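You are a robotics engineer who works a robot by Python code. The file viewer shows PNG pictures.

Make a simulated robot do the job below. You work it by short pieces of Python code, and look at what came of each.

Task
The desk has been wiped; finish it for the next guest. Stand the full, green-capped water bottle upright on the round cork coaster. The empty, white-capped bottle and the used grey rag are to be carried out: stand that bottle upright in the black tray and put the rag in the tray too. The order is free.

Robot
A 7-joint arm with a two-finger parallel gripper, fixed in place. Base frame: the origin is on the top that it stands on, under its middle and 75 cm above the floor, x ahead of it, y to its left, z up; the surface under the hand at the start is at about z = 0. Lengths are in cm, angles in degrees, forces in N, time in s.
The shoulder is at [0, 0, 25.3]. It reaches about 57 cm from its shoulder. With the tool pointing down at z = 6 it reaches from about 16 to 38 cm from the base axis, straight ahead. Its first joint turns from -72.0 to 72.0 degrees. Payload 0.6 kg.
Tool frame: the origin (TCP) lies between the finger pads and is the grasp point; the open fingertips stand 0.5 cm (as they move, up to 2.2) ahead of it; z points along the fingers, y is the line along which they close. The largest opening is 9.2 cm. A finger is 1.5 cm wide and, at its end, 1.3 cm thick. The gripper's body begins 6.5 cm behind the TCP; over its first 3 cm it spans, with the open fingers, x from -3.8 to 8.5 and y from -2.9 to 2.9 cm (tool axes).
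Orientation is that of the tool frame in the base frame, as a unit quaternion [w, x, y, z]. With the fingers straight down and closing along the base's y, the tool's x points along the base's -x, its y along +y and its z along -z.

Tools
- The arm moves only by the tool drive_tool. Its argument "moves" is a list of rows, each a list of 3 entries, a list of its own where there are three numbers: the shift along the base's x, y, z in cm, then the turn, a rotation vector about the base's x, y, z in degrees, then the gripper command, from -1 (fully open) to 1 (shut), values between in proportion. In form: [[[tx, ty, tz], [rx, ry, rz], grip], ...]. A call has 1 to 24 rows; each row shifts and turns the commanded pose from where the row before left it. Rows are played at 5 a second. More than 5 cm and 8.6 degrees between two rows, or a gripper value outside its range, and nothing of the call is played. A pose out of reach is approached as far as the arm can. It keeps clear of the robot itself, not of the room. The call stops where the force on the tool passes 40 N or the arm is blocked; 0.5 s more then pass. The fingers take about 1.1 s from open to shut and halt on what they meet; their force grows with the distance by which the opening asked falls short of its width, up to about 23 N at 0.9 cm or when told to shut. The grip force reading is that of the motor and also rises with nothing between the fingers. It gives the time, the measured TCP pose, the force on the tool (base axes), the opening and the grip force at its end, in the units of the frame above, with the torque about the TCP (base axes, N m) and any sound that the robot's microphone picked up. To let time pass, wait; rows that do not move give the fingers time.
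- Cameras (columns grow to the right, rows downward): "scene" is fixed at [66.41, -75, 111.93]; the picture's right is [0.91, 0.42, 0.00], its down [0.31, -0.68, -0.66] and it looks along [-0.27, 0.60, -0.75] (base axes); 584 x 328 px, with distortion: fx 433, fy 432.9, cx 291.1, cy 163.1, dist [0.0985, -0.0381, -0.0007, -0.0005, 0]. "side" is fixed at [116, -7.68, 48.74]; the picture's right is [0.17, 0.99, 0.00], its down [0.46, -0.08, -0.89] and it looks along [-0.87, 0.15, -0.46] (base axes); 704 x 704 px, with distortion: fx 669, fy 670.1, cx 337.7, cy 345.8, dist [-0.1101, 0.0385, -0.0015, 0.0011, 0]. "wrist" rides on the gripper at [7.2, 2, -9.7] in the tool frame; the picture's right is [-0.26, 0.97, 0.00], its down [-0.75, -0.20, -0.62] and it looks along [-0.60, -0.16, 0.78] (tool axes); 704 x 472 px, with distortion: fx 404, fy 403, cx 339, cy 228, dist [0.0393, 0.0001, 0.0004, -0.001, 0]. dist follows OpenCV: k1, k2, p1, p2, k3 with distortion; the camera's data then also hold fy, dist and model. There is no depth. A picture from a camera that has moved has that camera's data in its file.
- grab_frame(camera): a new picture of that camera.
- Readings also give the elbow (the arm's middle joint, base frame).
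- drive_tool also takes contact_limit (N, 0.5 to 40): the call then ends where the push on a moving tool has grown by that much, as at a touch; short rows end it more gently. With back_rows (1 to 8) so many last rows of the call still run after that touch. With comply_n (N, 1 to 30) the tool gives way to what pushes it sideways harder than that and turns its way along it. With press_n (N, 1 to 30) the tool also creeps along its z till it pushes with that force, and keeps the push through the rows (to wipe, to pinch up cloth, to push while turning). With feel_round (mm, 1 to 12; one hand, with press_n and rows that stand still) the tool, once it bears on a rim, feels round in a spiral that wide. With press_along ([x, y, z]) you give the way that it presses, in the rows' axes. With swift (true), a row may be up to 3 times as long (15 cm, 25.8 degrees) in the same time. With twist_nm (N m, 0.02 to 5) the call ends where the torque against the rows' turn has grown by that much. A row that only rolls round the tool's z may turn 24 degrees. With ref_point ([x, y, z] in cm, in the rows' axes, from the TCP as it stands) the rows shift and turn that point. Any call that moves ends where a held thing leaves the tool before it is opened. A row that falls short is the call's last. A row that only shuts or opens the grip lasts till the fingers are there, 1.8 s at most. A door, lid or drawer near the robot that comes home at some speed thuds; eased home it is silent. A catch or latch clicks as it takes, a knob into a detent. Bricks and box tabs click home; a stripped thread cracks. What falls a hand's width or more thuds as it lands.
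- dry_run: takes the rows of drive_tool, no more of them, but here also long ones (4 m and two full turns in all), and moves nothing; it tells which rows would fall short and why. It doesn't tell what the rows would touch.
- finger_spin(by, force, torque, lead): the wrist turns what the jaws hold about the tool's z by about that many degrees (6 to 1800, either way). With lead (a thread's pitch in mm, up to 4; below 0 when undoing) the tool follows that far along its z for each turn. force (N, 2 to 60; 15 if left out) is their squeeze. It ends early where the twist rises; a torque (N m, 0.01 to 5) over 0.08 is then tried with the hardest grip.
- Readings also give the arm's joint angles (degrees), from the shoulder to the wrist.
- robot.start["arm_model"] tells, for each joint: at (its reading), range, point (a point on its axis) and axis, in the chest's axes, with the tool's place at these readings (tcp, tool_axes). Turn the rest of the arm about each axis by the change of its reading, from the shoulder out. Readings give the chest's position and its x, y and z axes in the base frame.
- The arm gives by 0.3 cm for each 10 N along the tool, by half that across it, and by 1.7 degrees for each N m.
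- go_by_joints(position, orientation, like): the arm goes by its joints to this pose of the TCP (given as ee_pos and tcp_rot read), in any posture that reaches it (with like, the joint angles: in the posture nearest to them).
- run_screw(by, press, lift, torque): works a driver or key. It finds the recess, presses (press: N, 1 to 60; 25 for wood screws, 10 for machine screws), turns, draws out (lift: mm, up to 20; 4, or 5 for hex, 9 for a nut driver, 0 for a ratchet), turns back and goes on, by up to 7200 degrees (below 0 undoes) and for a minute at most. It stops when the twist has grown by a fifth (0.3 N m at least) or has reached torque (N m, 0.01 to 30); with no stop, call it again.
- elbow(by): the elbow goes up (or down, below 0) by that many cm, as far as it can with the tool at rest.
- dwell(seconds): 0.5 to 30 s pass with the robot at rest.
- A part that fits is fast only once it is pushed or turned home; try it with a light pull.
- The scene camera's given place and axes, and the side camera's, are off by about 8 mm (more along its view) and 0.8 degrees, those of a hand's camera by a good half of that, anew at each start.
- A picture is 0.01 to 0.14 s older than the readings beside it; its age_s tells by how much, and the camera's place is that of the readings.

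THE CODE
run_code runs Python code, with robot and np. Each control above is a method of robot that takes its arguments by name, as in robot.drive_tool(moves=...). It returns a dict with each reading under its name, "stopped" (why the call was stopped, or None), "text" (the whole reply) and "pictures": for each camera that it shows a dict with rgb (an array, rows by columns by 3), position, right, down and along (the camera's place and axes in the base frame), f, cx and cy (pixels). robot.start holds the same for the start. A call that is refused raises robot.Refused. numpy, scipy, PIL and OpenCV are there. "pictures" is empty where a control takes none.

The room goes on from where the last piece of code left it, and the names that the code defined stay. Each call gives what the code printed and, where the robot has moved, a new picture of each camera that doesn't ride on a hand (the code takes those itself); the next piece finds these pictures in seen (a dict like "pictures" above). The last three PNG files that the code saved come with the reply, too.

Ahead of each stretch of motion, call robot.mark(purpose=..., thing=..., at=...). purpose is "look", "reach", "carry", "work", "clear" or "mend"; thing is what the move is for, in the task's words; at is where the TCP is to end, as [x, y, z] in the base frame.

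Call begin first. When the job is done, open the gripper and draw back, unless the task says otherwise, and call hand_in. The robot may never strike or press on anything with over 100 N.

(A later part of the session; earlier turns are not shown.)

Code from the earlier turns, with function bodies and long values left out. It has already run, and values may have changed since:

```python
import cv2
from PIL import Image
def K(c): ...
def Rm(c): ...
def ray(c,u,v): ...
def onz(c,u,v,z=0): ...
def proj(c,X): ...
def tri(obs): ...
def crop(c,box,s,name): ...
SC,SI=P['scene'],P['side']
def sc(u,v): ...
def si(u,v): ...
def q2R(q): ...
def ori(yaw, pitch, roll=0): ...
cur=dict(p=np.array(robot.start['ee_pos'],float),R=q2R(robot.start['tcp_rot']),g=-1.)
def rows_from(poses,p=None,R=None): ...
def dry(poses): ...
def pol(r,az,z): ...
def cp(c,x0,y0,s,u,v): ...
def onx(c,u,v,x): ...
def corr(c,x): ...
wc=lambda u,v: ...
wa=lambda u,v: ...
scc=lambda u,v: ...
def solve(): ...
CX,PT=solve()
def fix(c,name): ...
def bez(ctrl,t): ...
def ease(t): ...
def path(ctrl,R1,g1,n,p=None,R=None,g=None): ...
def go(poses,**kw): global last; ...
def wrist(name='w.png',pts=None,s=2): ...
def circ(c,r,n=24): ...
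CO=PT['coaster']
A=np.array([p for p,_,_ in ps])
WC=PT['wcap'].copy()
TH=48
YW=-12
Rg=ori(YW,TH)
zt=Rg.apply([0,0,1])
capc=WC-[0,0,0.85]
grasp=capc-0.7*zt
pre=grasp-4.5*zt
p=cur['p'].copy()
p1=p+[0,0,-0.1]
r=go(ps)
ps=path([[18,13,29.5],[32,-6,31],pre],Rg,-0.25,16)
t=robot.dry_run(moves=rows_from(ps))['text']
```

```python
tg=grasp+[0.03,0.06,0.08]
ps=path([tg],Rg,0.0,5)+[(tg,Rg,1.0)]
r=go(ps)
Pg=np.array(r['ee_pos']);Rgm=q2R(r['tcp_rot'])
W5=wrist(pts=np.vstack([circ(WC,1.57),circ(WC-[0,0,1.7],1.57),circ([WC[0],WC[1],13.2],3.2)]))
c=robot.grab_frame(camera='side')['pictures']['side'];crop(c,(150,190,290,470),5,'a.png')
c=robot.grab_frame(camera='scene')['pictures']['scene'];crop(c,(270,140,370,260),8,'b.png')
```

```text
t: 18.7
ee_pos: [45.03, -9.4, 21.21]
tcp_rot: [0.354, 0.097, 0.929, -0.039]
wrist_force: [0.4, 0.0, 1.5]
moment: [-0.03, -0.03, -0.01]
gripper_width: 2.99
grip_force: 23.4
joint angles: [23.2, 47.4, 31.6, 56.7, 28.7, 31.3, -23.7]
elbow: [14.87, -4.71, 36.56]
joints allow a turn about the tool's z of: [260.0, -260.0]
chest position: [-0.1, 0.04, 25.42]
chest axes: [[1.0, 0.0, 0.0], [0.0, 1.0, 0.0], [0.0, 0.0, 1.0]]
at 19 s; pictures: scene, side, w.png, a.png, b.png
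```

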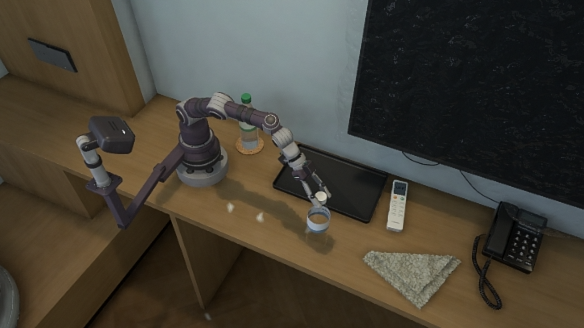

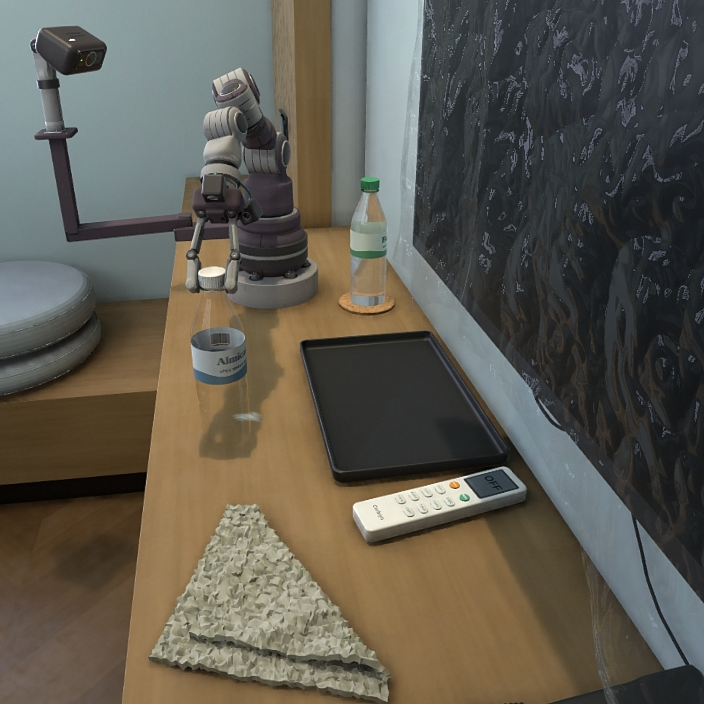

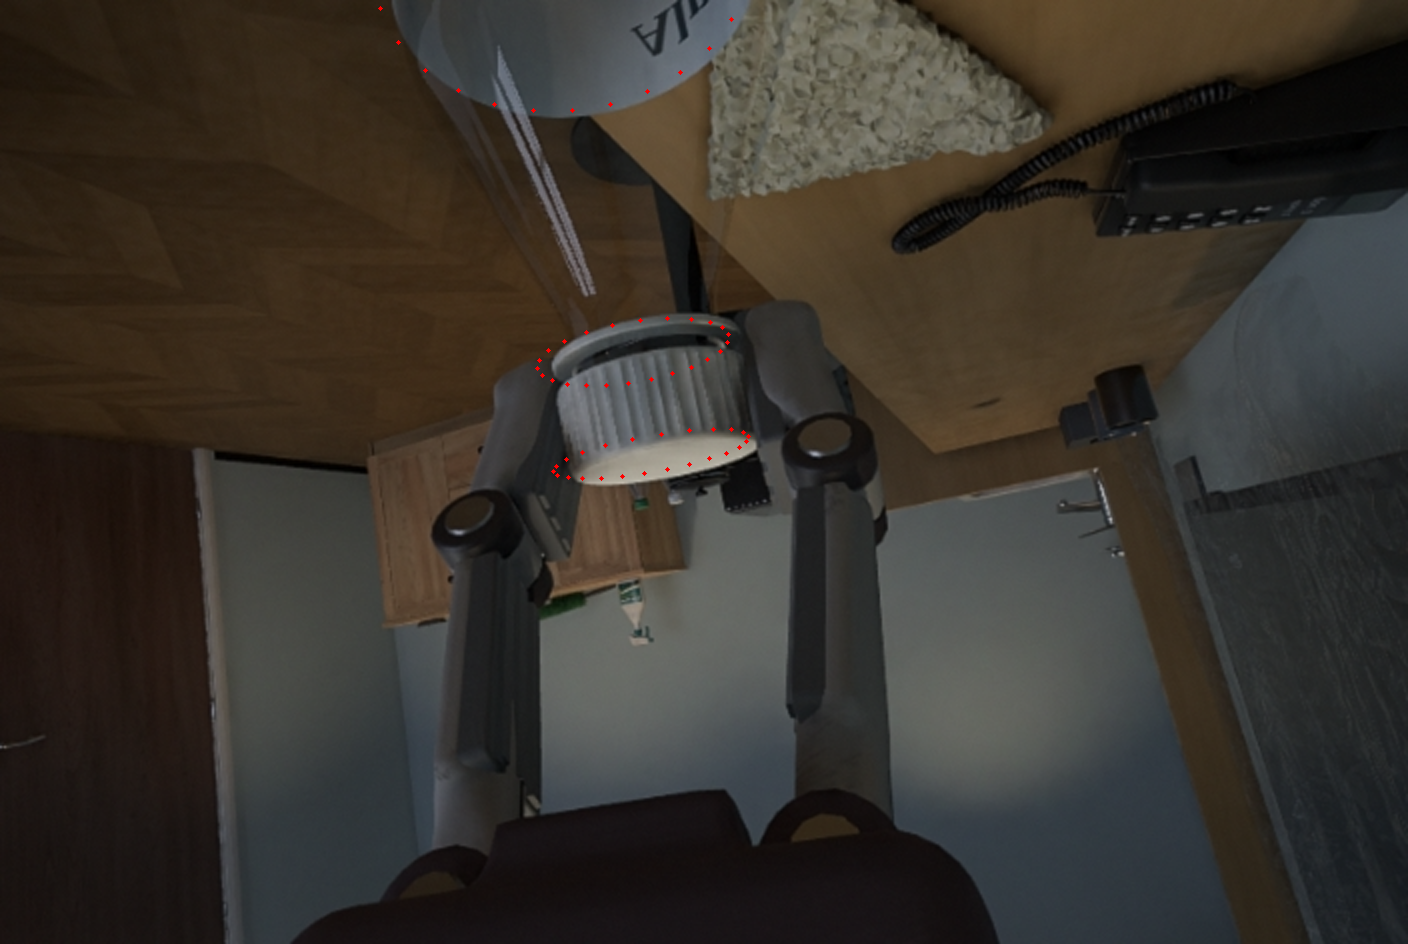

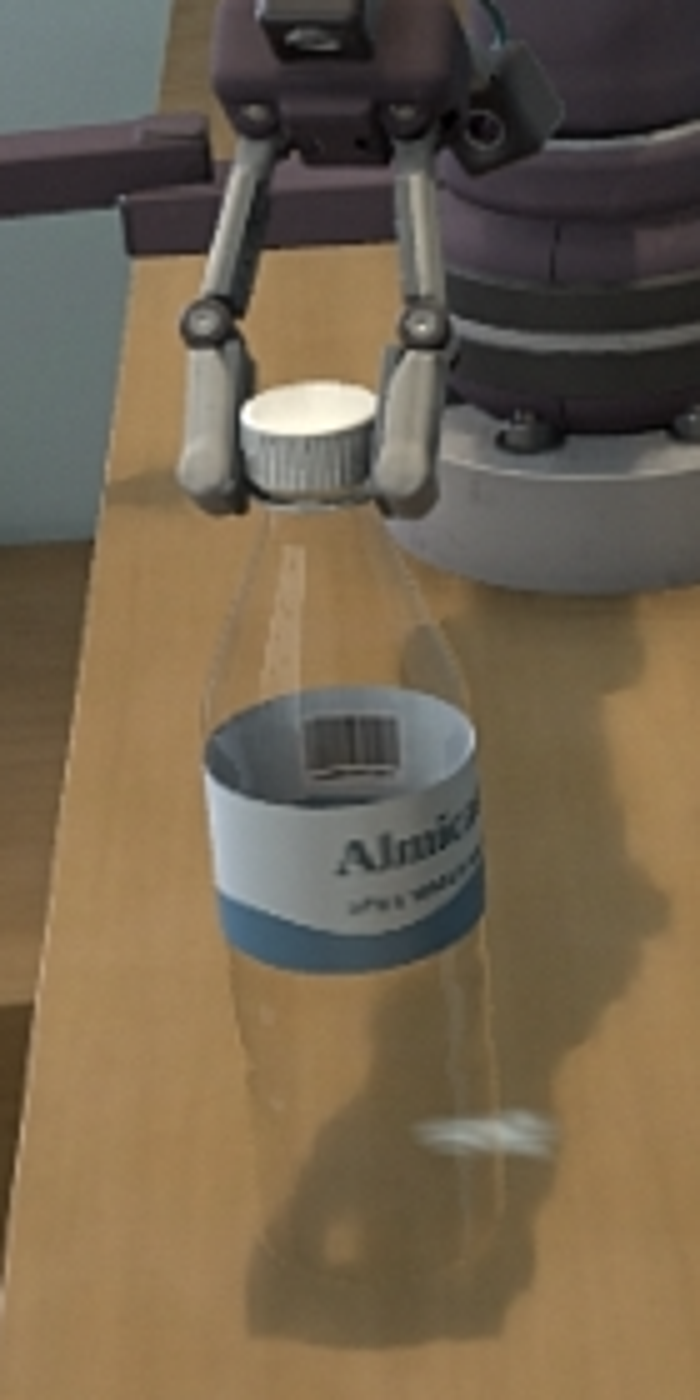

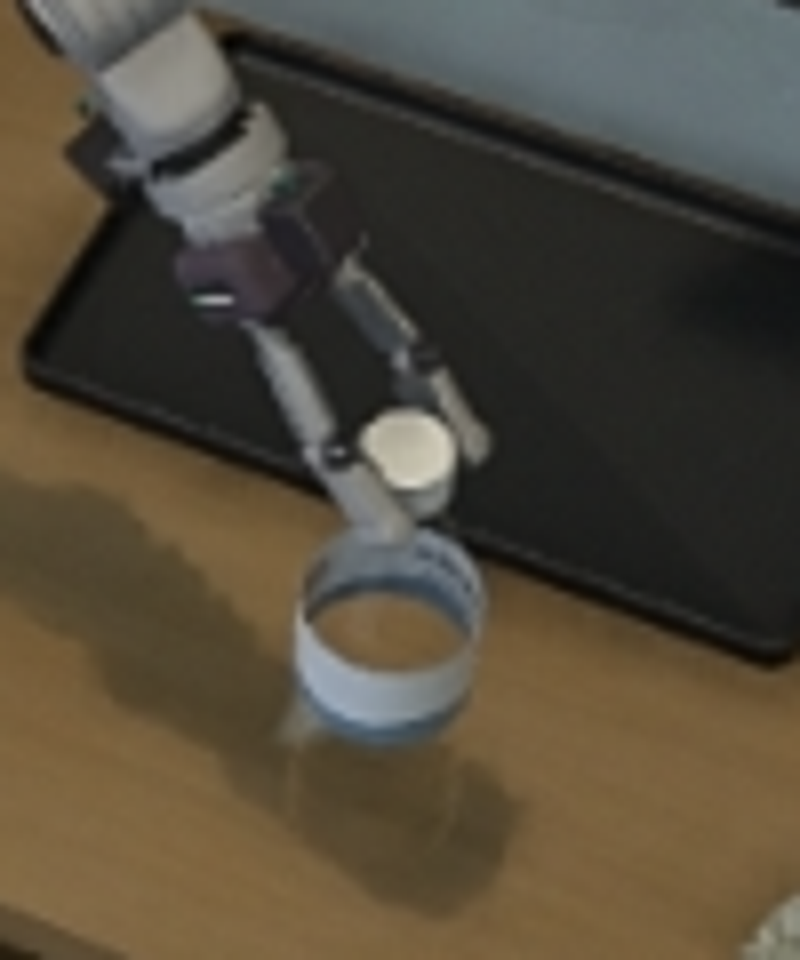

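```python
SIc,SCc=fix(SI,'side'),fix(SC,'scene')
def ortho(c,x0,x1,y0,y1,z,s=20):
    xs=np.arange(x0,x1,1/s);ys=np.arange(y1,y0,-1/s);X,Y=np.meshgrid(xs,ys)
    uv=proj(c,np.c_[X.ravel(),Y.ravel(),np.full(X.size,z)]).astype(np.float32).reshape(X.shape+(2,))
    im=cv2.remap(c['rgb'],uv[...,0],uv[...,1],cv2.INTER_CUBIC)
    for x in range(int(np.ceil(x0/5))*5,int(x1),5):
        cv2.putText(im,str(x),(int((x-x0)*s),12),0,.45,(255,255,0),1)
        for y in range(int(np.ceil(y0/5))*5,int(y1),5): cv2.drawMarker(im,(int((x-x0)*s),int((y1-y)*s)),(255,0,0),0,7)
    for y in range(int(np.ceil(y0/5))*5,int(y1),5): cv2.putText(im,str(y),(0,int((y1-y)*s)),0,.45,(255,255,0),1)
    return im
Image.fromarray(np.vstack([ortho(SIc,40,95,-22,10,.9),ortho(SCc,40,95,-22,10,.9)])).save('a.png')
# bottle in tool frame
b_base=Rgm.inv().apply(np.array([45.47,-9.55,0])-Pg); b_ax=Rgm.inv().apply([0,0,1.]); b_cap=b_base+20.7*b_ax
print(b_base,b_ax,b_cap)
def lowpt(p,R,rad=3.1):
    c=p+R.apply(b_base);a=R.apply(b_ax);d=np.array([0,0,-1.]);d=d-a*(d@a);n=np.linalg.norm(d)
    return c+(rad*d/n if n>1e-3 else 0)
Rr=ori(-7.2,13.5)
hover=np.array([65.3,-8.1,2.8])-lowpt(np.zeros(3),Rr);print(hover,np.hypot(*hover[:2]))
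ps=path([cur['p']+[0,0,3.5],hover+[-2,0,2.5],hover],Rr,1.0,14)
print(np.array([lowpt(p,R) for p,R,_ in ps]))
dry(ps+[(hover-[0,0,2.8],Rr,1)]+[(hover-[d,0,2.8],Rr,1) for d in (5,10,15,20,25,30)])
```

```text
[13.78  0.03 16.13] [-0.67 -0.   -0.75] [-0.   -0.05  0.69]
[55.45 -6.86 21.73] 55.87593545356562
[[42.66 -9.91  0.2 ]
 [43.24 -9.46  0.54]
 [44.3  -9.37  1.01]
 [45.88 -9.31  1.54]
 [47.97 -9.19  2.03]
 [50.5  -9.01  2.44]
 [53.3  -8.77  2.74]
 [56.15 -8.52  2.92]
 [58.83 -8.3   3.  ]
 [61.15 -8.15  2.99]
 [62.98 -8.08  2.94]
 [64.28 -8.07  2.88]
 [65.04 -8.09  2.82]
 [65.3  -8.1   2.8 ]]
would fall short: row 20, 21 (row 20: joint 1, 4 at its end (1 is at the shoulder); short by 1.7 cm and 0.0 degrees; no clear posture reaches the last pose from here; it does with the tool turned by [8.0, 20.0, 21.0] degrees about the base axes)
at 19 s; pictures: scene, side, a.png
```

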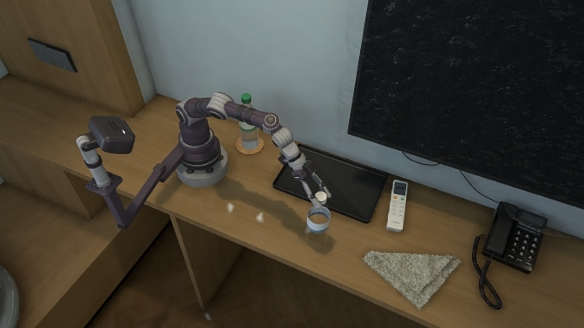

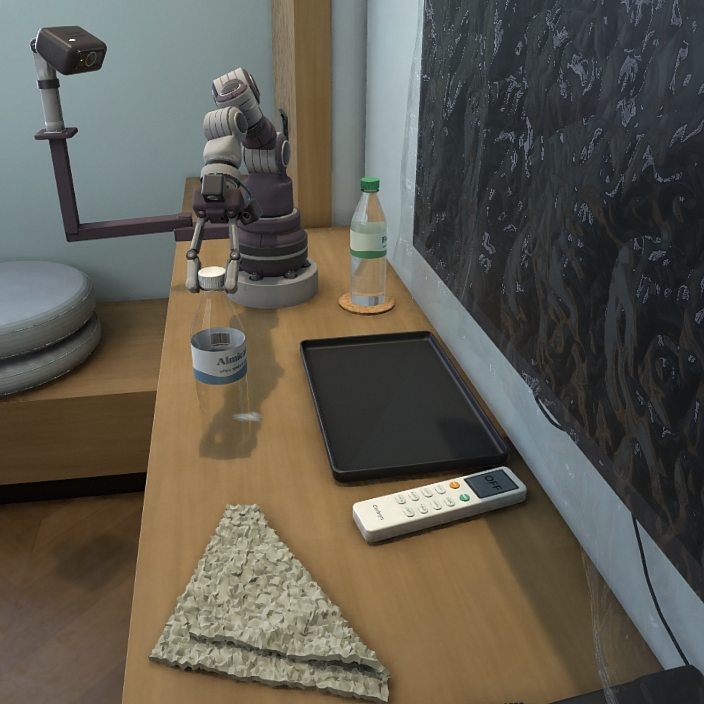

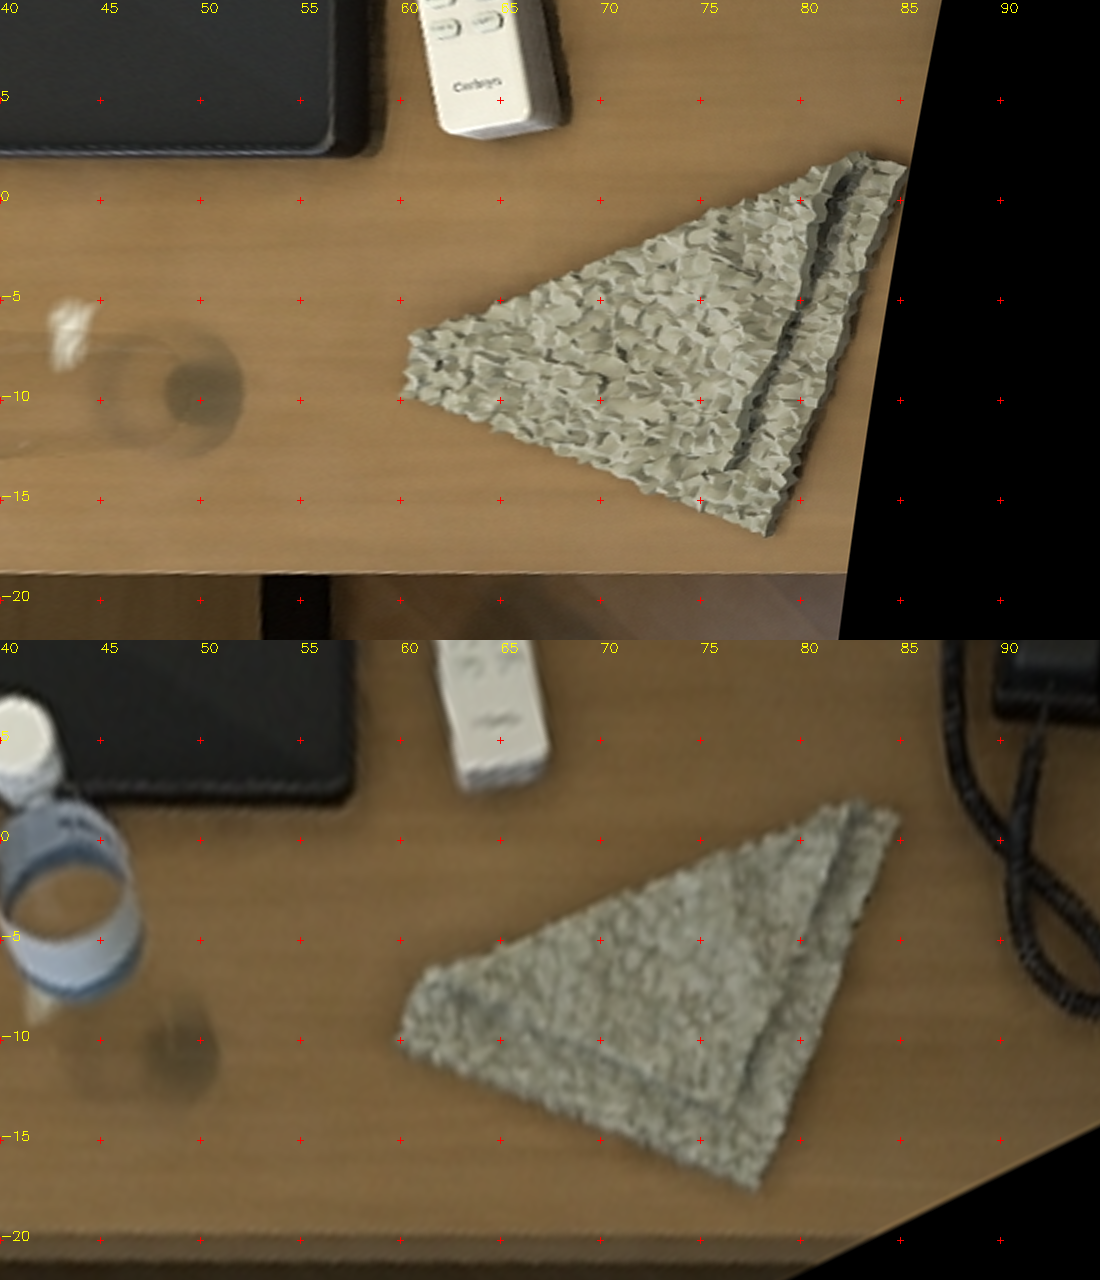

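```python
Rr=ori(-6.8,13.0)
hover=np.array([65.4,-7.8,2.8])-lowpt(np.zeros(3),Rr)
ps=path([cur['p']+[0,0,4],hover+[-2,0,3],hover],Rr,1.0,14)
robot.mark(purpose='reach',thing='used grey rag (out of reach, touched with the empty bottle)',at=(hover-[0,0,2]).round(1).tolist())
r=go(ps+[ps[-1]]*2)
def bottle_pts(r):
    p=np.array(r['ee_pos']);R=q2R(r['tcp_rot']);a=R.apply(b_ax);c=p+R.apply(b_base)
    u=np.cross(a,R.apply([0,1,0]));u/=np.linalg.norm(u);v=np.cross(a,u)
    return np.array([c+h*a+rad*(np.cos(t)*u+np.sin(t)*v) for h,rad in [(0,3.1),(8.75,3.2),(13.2,3.2),(21.55,1.55)] for t in np.linspace(0,2*np.pi,20,endpoint=False)])
def view(cam,box,s,name,pts=None):
    c=fix(robot.grab_frame(camera=cam)['pictures'][cam],cam)
    im=np.array(crop(c,box,s,name))
    if pts is not None:
        for u,v in proj(c,pts): cv2.circle(im,(int((u+.5-box[0])*s),int((v+.5-box[1])*s)),2,(255,0,0),-1)
    Image.fromarray(im).save(name); return c
bp=bottle_pts(r);print(lowpt(np.array(r['ee_pos']),q2R(r['tcp_rot'])))
W6=wrist(pts=bp,s=1)
view('side',(120,250,420,704),3,'a.png',bp);view('scene',(300,170,480,320),6,'b.png',bp);
```

```text
t: 22.0
ee_pos: [55.38, -6.74, 21.57]
tcp_rot: [0.619, 0.045, 0.783, -0.037]
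wrist_force: [0.3, -0.4, -0.5]
mean force: [0.36, -0.25, -0.93]
moment: [-0.04, 0.04, 0.0]
gripper_width: 2.99
grip_force: 23.2
joint angles: [13.4, 75.5, 28.8, 30.2, 7.1, -2.5, -26.8]
elbow: [18.44, -3.3, 28.11]
joints allow a turn about the tool's z of: [310.0, -310.0]
chest position: [-0.1, 0.04, 25.42]
chest axes: [[1.0, 0.0, 0.0], [0.0, 1.0, 0.0], [0.0, 0.0, 1.0]]
[65.29 -7.92  2.67]
at 22 s; pictures: scene, side, w.png, a.png, b.png
```

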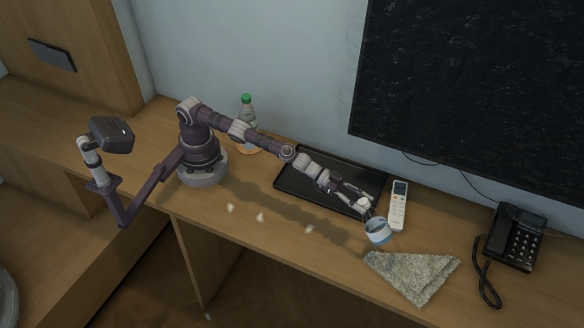

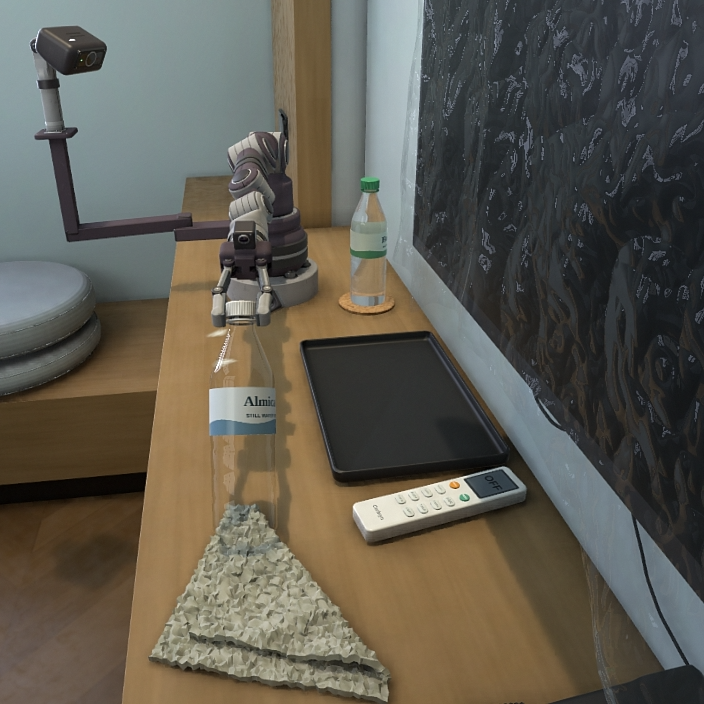

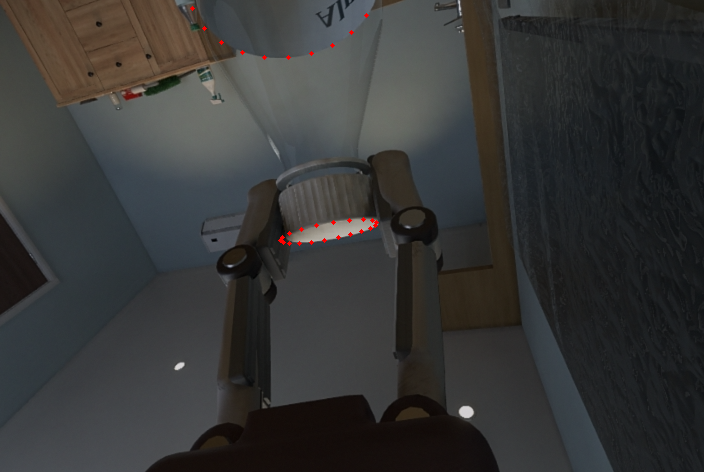

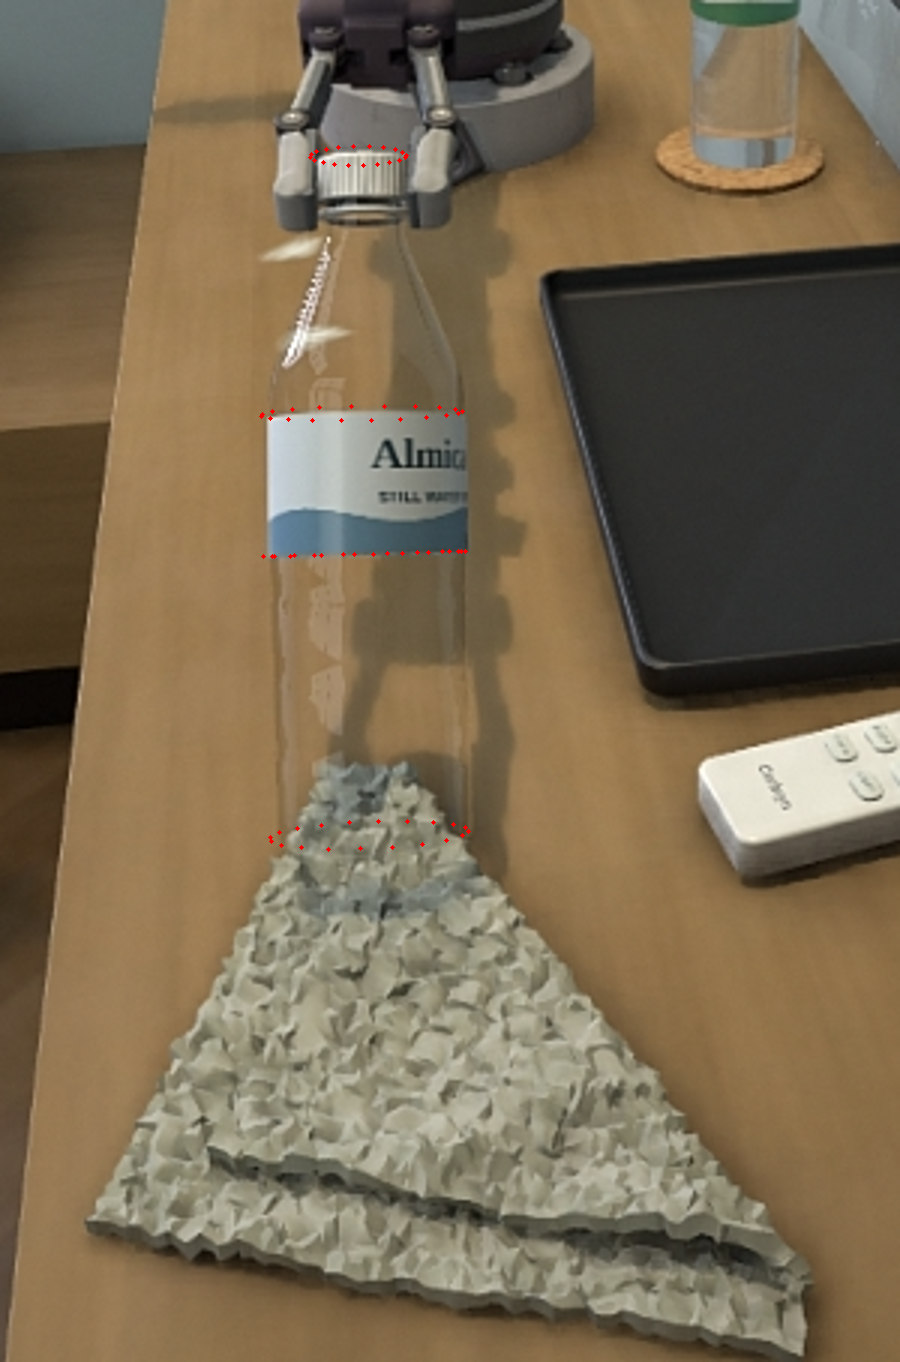

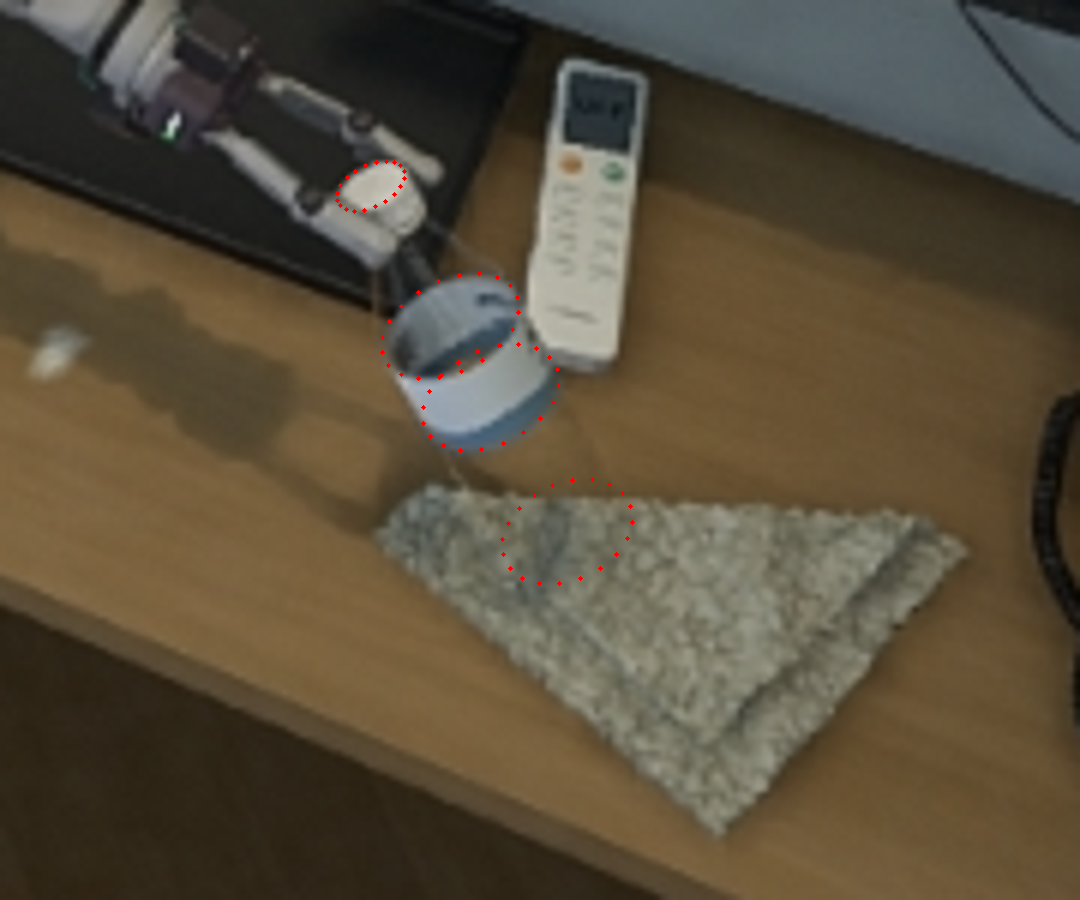

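```python
robot.mark(purpose='work',thing='used grey rag (pin it with the empty bottle)',at=(hover-[0,0,1.9]).round(1).tolist())
ps=[(hover-[0,0,d],Rr,1.0) for d in (.3,.7,1.05,1.35,1.6,1.75,1.85,1.85,1.85)]
r=go(ps,contact_limit=2.5)
bp=bottle_pts(r);print(lowpt(np.array(r['ee_pos']),q2R(r['tcp_rot'])))
W7=wrist(pts=bp,s=1)
view('side',(120,400,420,704),3,'a.png',bp);view('scene',(300,170,480,320),6,'b.png',bp);
```

```text
t: 24.0
ee_pos: [55.4, -6.82, 19.77]
tcp_rot: [0.619, 0.046, 0.783, -0.037]
wrist_force: [0.5, 0.0, 0.2]
mean force: [0.44, 0.26, 0.16]
moment: [-0.05, 0.02, -0.01]
gripper_width: 2.99
grip_force: 22.6
joint angles: [13.0, 79.1, 28.2, 28.4, 5.8, -4.0, -26.8]
elbow: [18.99, -3.37, 27.11]
joints allow a turn about the tool's z of: [310.0, -310.0]
chest position: [-0.1, 0.04, 25.42]
chest axes: [[1.0, 0.0, 0.0], [0.0, 1.0, 0.0], [0.0, 0.0, 1.0]]
[65.31 -8.    0.87]
at 24 s; pictures: scene, side, w.png, a.png, b.png
```

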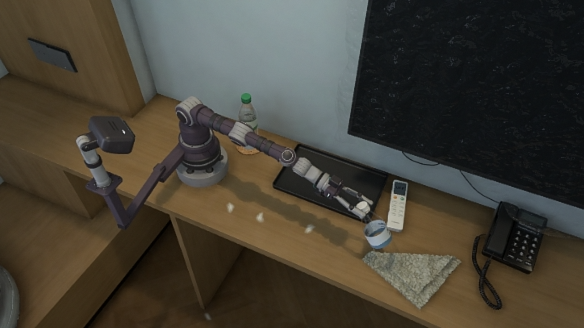

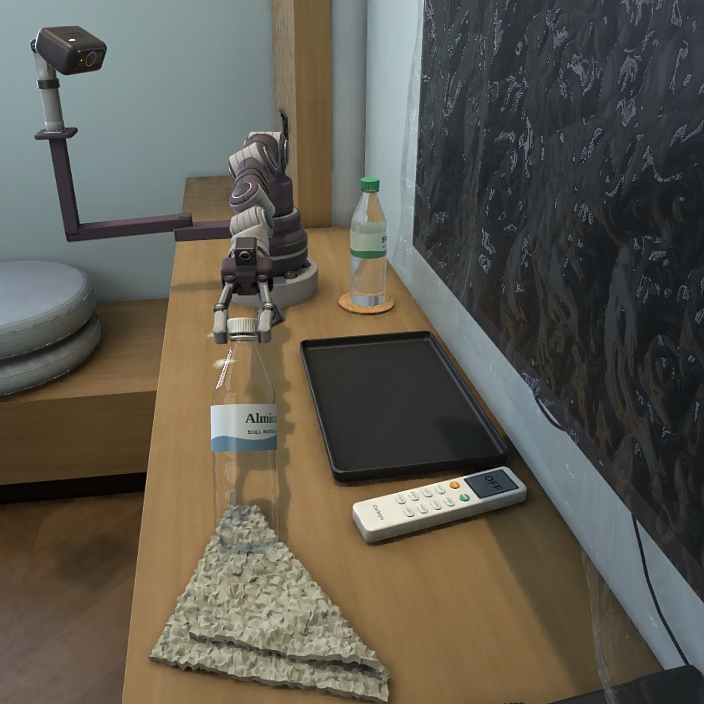

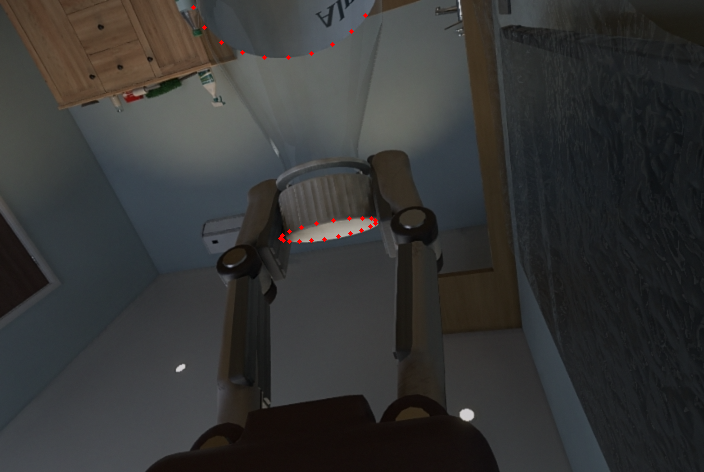

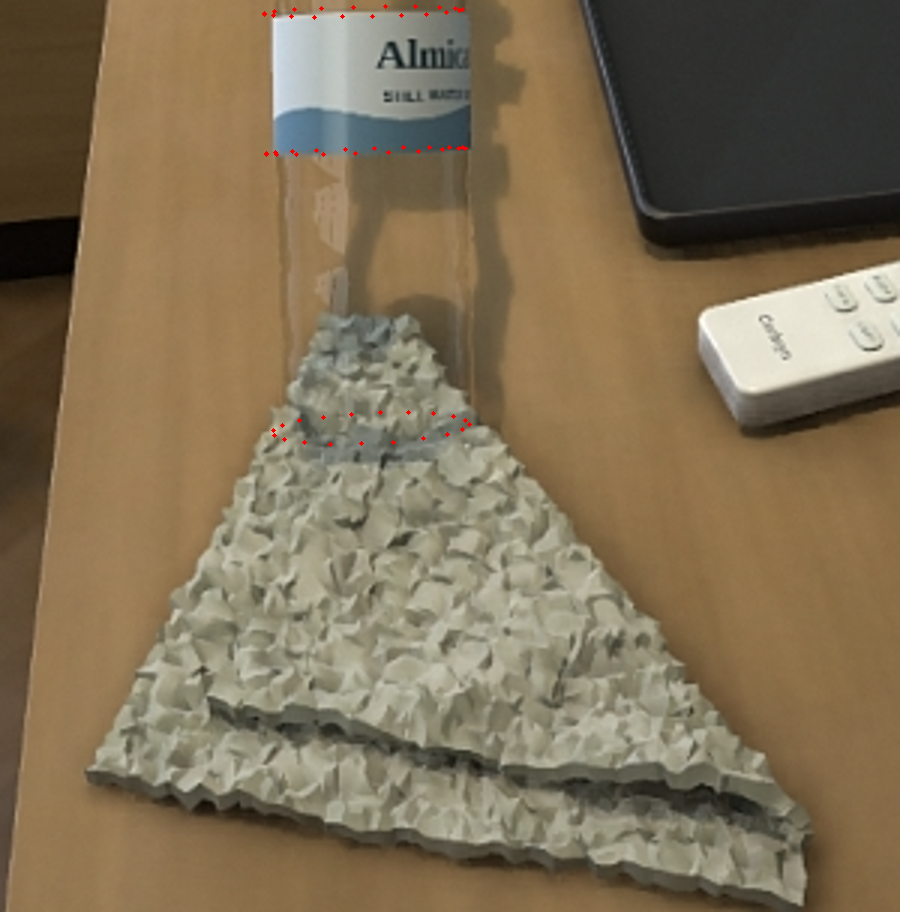

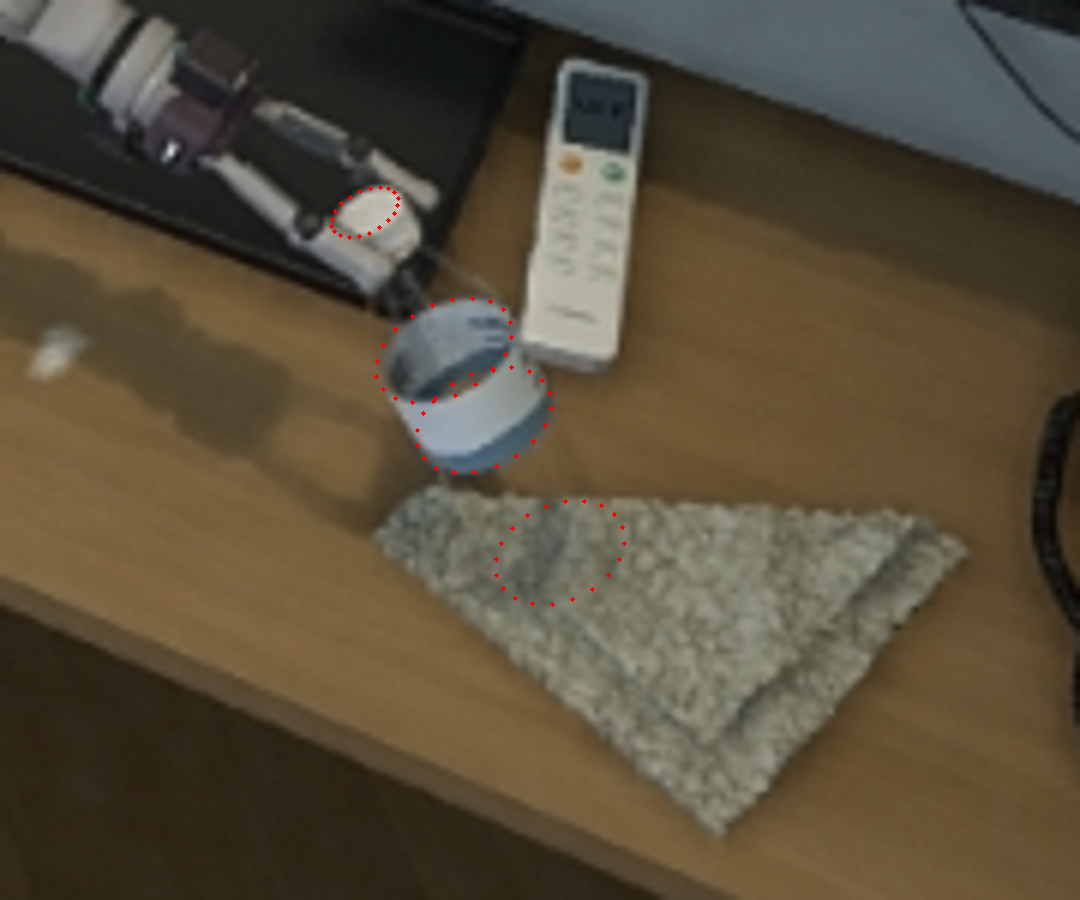

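```python
ps=[(hover-[0,0,d],Rr,1.0) for d in (2.0,2.15,2.25,2.25,2.25)]
r=go(ps)
bp=bottle_pts(r);print(lowpt(np.array(r['ee_pos']),q2R(r['tcp_rot'])))
W7=wrist(pts=bp,s=1)
view('side',(120,400,420,704),3,'a.png',bp);
```

```text
t: 25.1
ee_pos: [55.29, -6.7, 19.29]
tcp_rot: [0.62, 0.046, 0.783, -0.037]
wrist_force: [-0.1, -0.3, 1.2]
mean force: [-0.15, -0.61, 0.55]
moment: [0.01, 0.0, 0.01]
gripper_width: 2.99
grip_force: 23.4
joint angles: [13.0, 79.9, 28.1, 28.2, 5.4, -4.6, -26.8]
elbow: [18.72, -3.25, 26.49]
joints allow a turn about the tool's z of: [310.0, -310.0]
chest position: [-0.1, 0.04, 25.42]
chest axes: [[1.0, 0.0, 0.0], [0.0, 1.0, 0.0], [0.0, 0.0, 1.0]]
[65.23 -7.88  0.4 ]
at 25 s; pictures: scene, side, w.png, a.png
```

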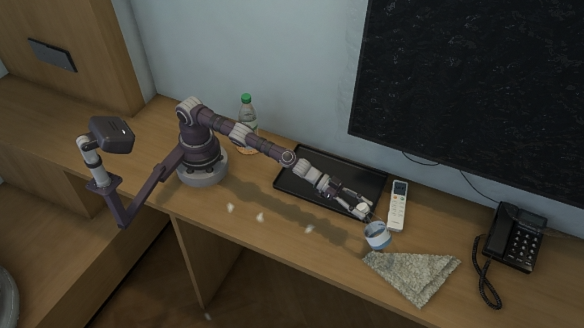

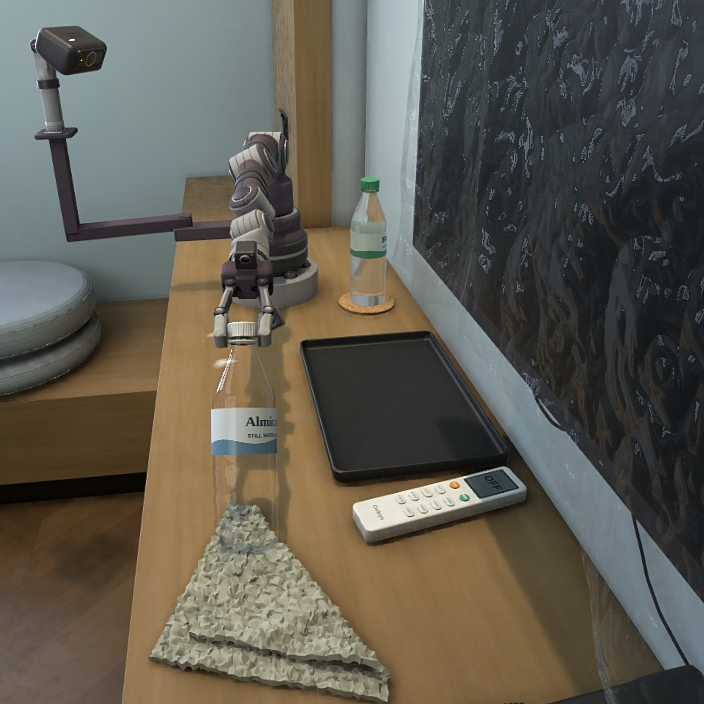

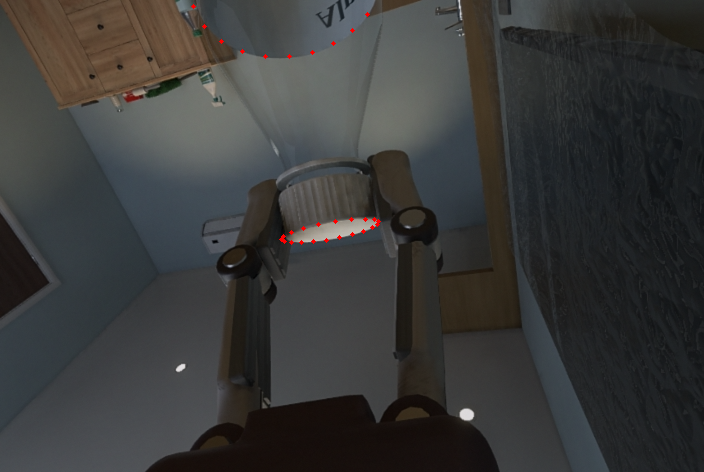

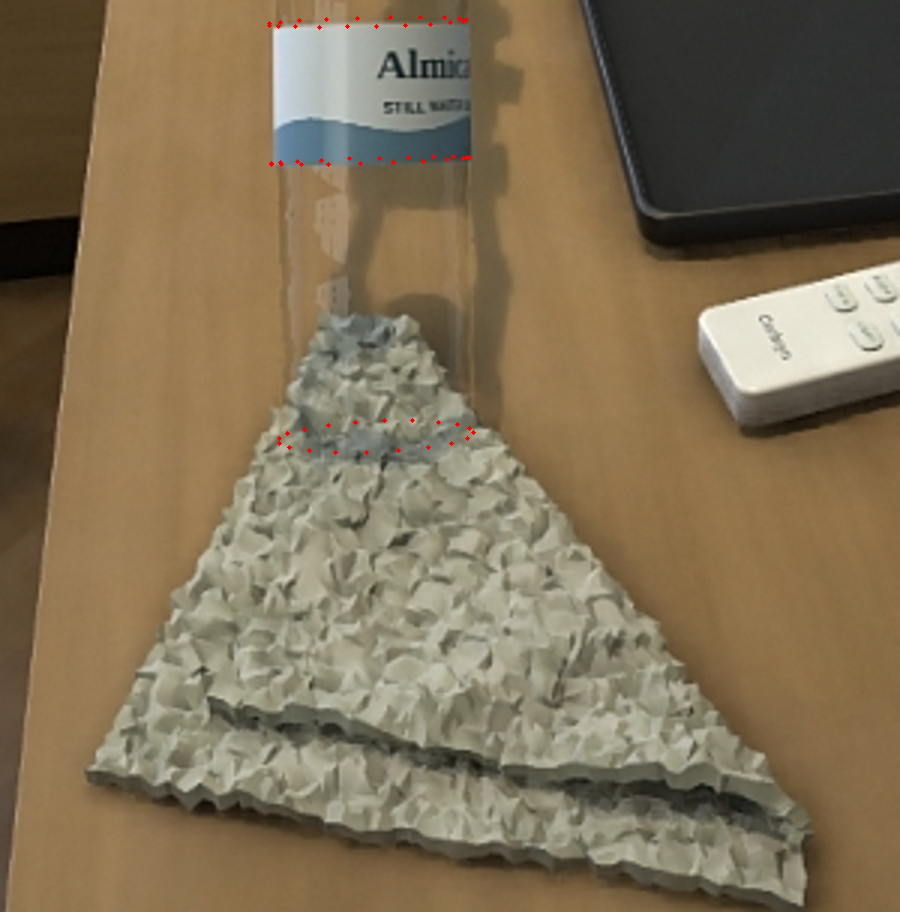

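```python
robot.mark(purpose='work',thing='used grey rag (draw it into reach with the empty bottle)',at=[36,-8,20])
p0=cur['p'].copy()
ps=path([p0+[0,0,-.25],p0+[-1.5,0,-.15],p0+[-3.5,-.1,-.15]],Rr,1.0,8)
r=go(ps+[ps[-1]]*2)
bp=bottle_pts(r);print(lowpt(np.array(r['ee_pos']),q2R(r['tcp_rot'])))
W7=wrist(pts=bp,s=1)
view('side',(120,400,420,704),3,'a.png',bp);view('scene',(300,170,480,320),6,'b.png',bp);
```

```text
t: 27.2
ee_pos: [51.95, -6.75, 19.25]
tcp_rot: [0.62, 0.045, 0.782, -0.037]
wrist_force: [0.3, 0.0, 0.2]
mean force: [-0.13, -0.07, 0.92]
moment: [-0.03, -0.09, 0.02]
gripper_width: 2.99
grip_force: 23.3
joint angles: [24.2, 65.0, 33.1, 64.9, 5.2, -23.2, -27.4]
elbow: [16.98, -6.21, 31.66]
joints allow a turn about the tool's z of: [310.0, -310.0]
chest position: [-0.1, 0.04, 25.42]
chest axes: [[1.0, 0.0, 0.0], [0.0, 1.0, 0.0], [0.0, 0.0, 1.0]]
[61.91 -7.94  0.38]
at 27 s; pictures: scene, side, w.png, a.png, b.png
```

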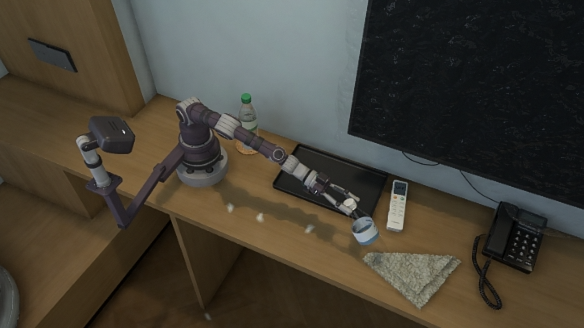

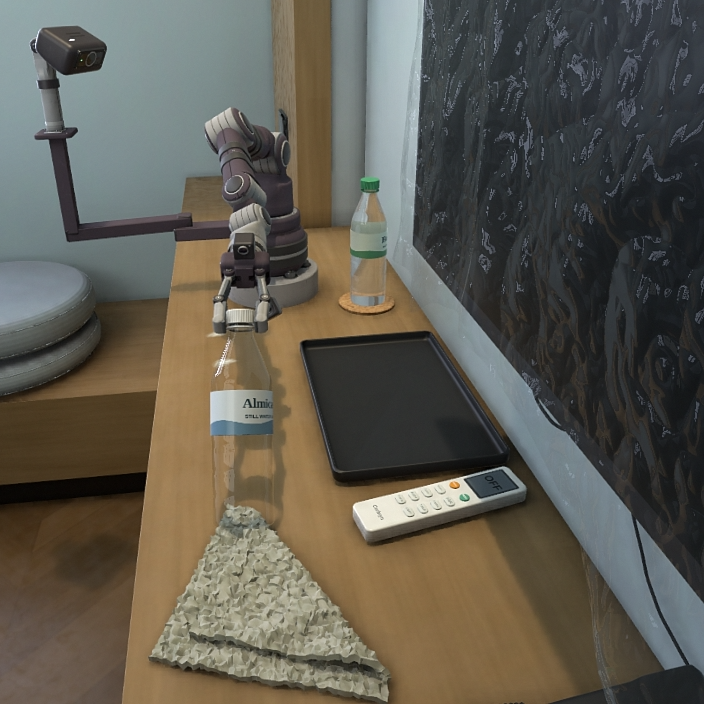

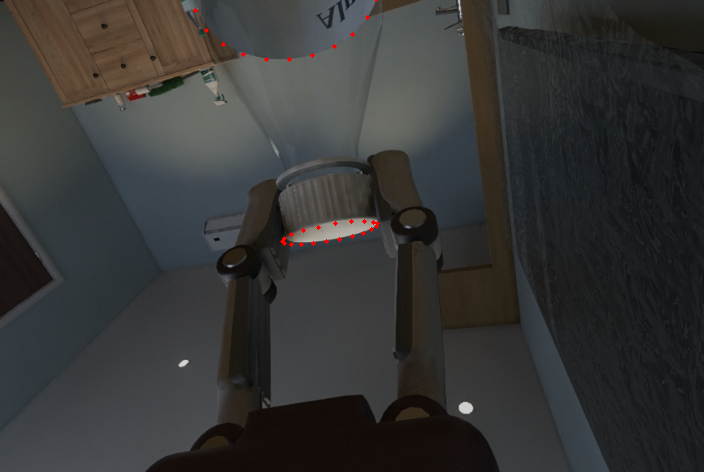

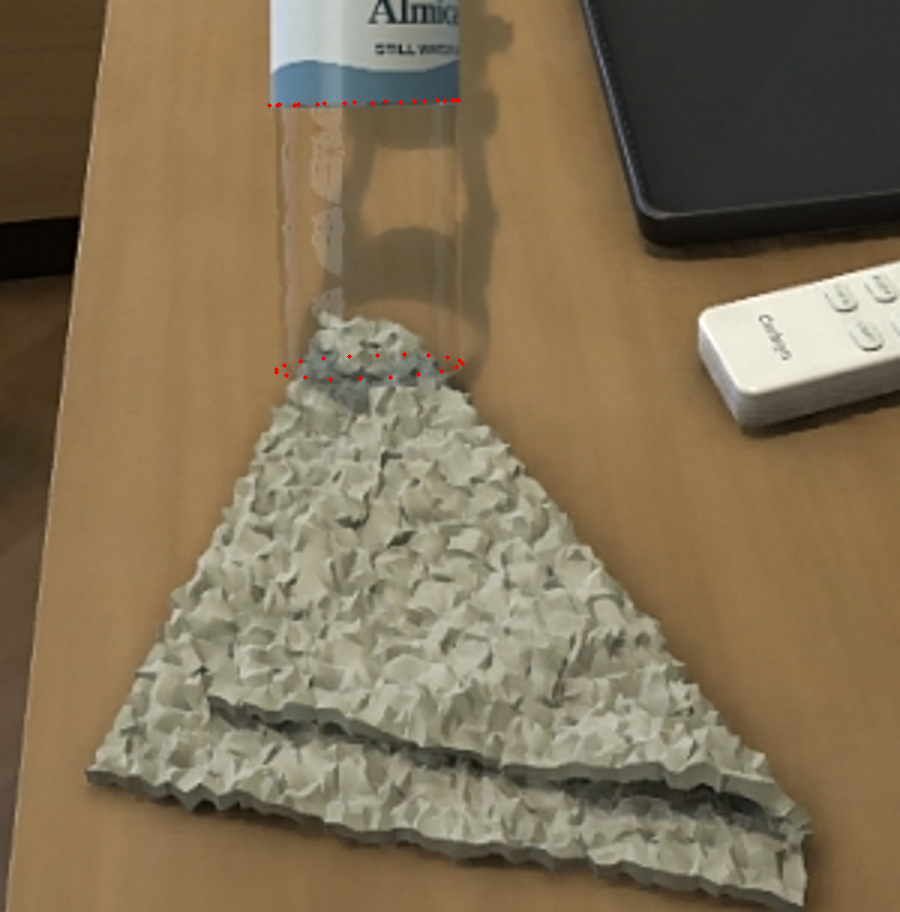

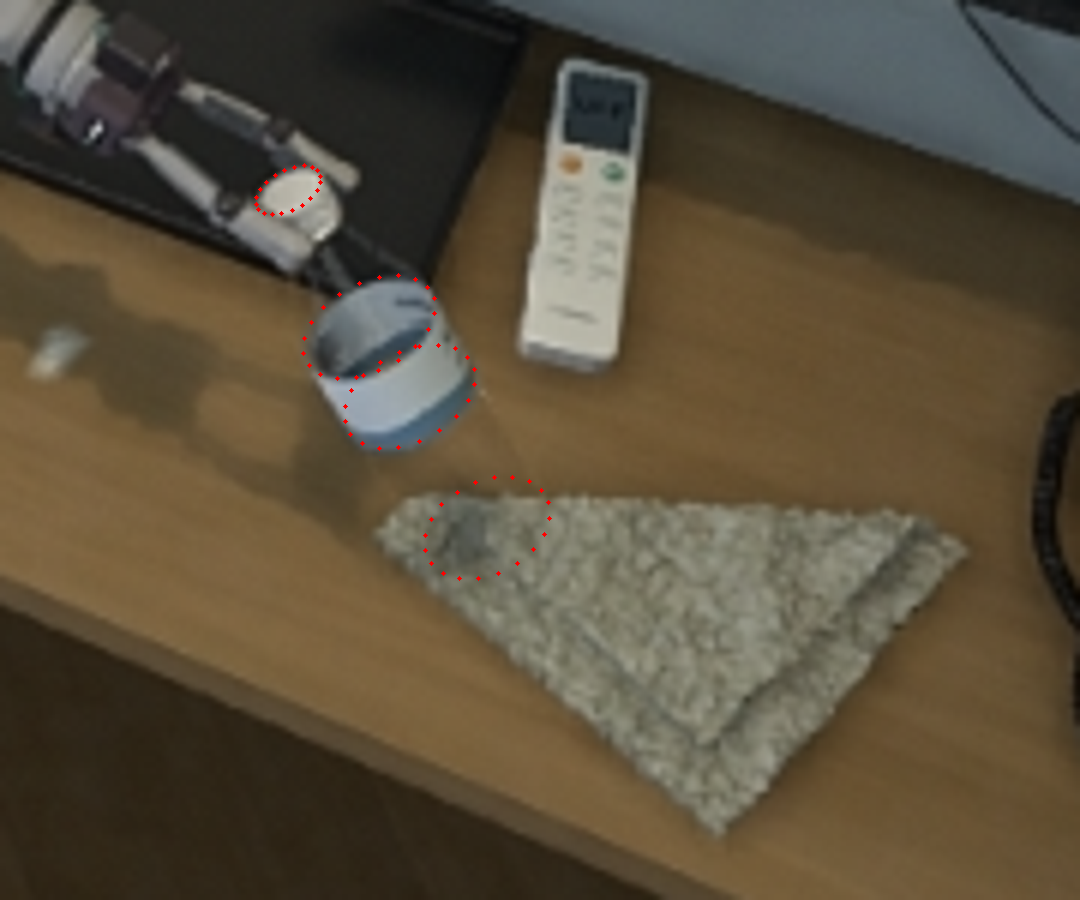

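```python
def gray(im): return cv2.cvtColor(im,cv2.COLOR_RGB2GRAY)
def orth0(c,x0,x1,y0,y1,z,s=20):
    xs=np.arange(x0,x1,1/s);ys=np.arange(y1,y0,-1/s);X,Y=np.meshgrid(xs,ys)
    uv=proj(c,np.c_[X.ravel(),Y.ravel(),np.full(X.size,z)]).astype(np.float32).reshape(X.shape+(2,))
    return cv2.remap(c['rgb'],uv[...,0],uv[...,1],cv2.INTER_CUBIC)
def ragshift(c0,c1,pts):
    uv=proj(c0,np.c_[pts,np.full(len(pts),.9)]).astype(np.float32)
    u2,st,er=cv2.calcOpticalFlowPyrLK(gray(c0['rgb']),gray(c1['rgb']),uv[:,None],None,winSize=(21,21),maxLevel=3)
    for p,a,b in zip(pts,uv,u2[:,0]): print(p,b-a,onz(c1,*b,.9)[:2]-p)
S1=fix(seen['side'],'side')
ragshift(SIc,S1,np.array([[64,-8],[66,-7],[66,-11],[68,-7],[72,-6],[72,-13],[76,-8],[80,-8],[80,0.]]))
a=np.array(crop(SIc,(190,480,320,600),6,'a.png'));b=np.array(crop(S1,(190,480,320,600),6,'a.png'))
Image.fromarray(np.hstack([a,b])).save('a.png')
crop(SIc,(140,590,400,704),6,'b.png')
# heights of layer corners
for n,a,b in [('top corner',scc(1190,1045),cp(SI,120,400,3,208,698)),('low corner',scc(1200,1130),cp(SI,120,400,3,86,768))]:
    print(n,tri([(SCc,)+a[1:],(SIc,)+b[1:]]))
crop(S1,(335,270,405,320),14,'c.png')
```

```text
[64. -8.] [0.47 0.62] [0.1  0.04]
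[66. -7.] [0.32 0.  ] [0.01 0.03]
[ 66. -11.] [ 0.04 -0.13] [-0.02  0.  ]
[68. -7.] [ 0.34 -0.1 ] [-0.01  0.03]
[72. -6.] [ 0.15 -0.44] [-0.05  0.02]
[ 72. -13.] [ 0.09 -0.11] [-0.01  0.01]
[76. -8.] [-0.05 -0.31] [-0.03 -0.  ]
[80. -8.] [ 0.07 -0.14] [-0.01  0.01]
[80.  0.] [-0.01 -0.07] [-0.01  0.  ]
top corner (array([ 76.43, -13.55,   1.04]), [0.09, 0.09])
low corner (array([ 77.82, -16.93,   0.46]), [0.03, 0.03])
at 27 s; pictures: a.png, b.png, c.png
```

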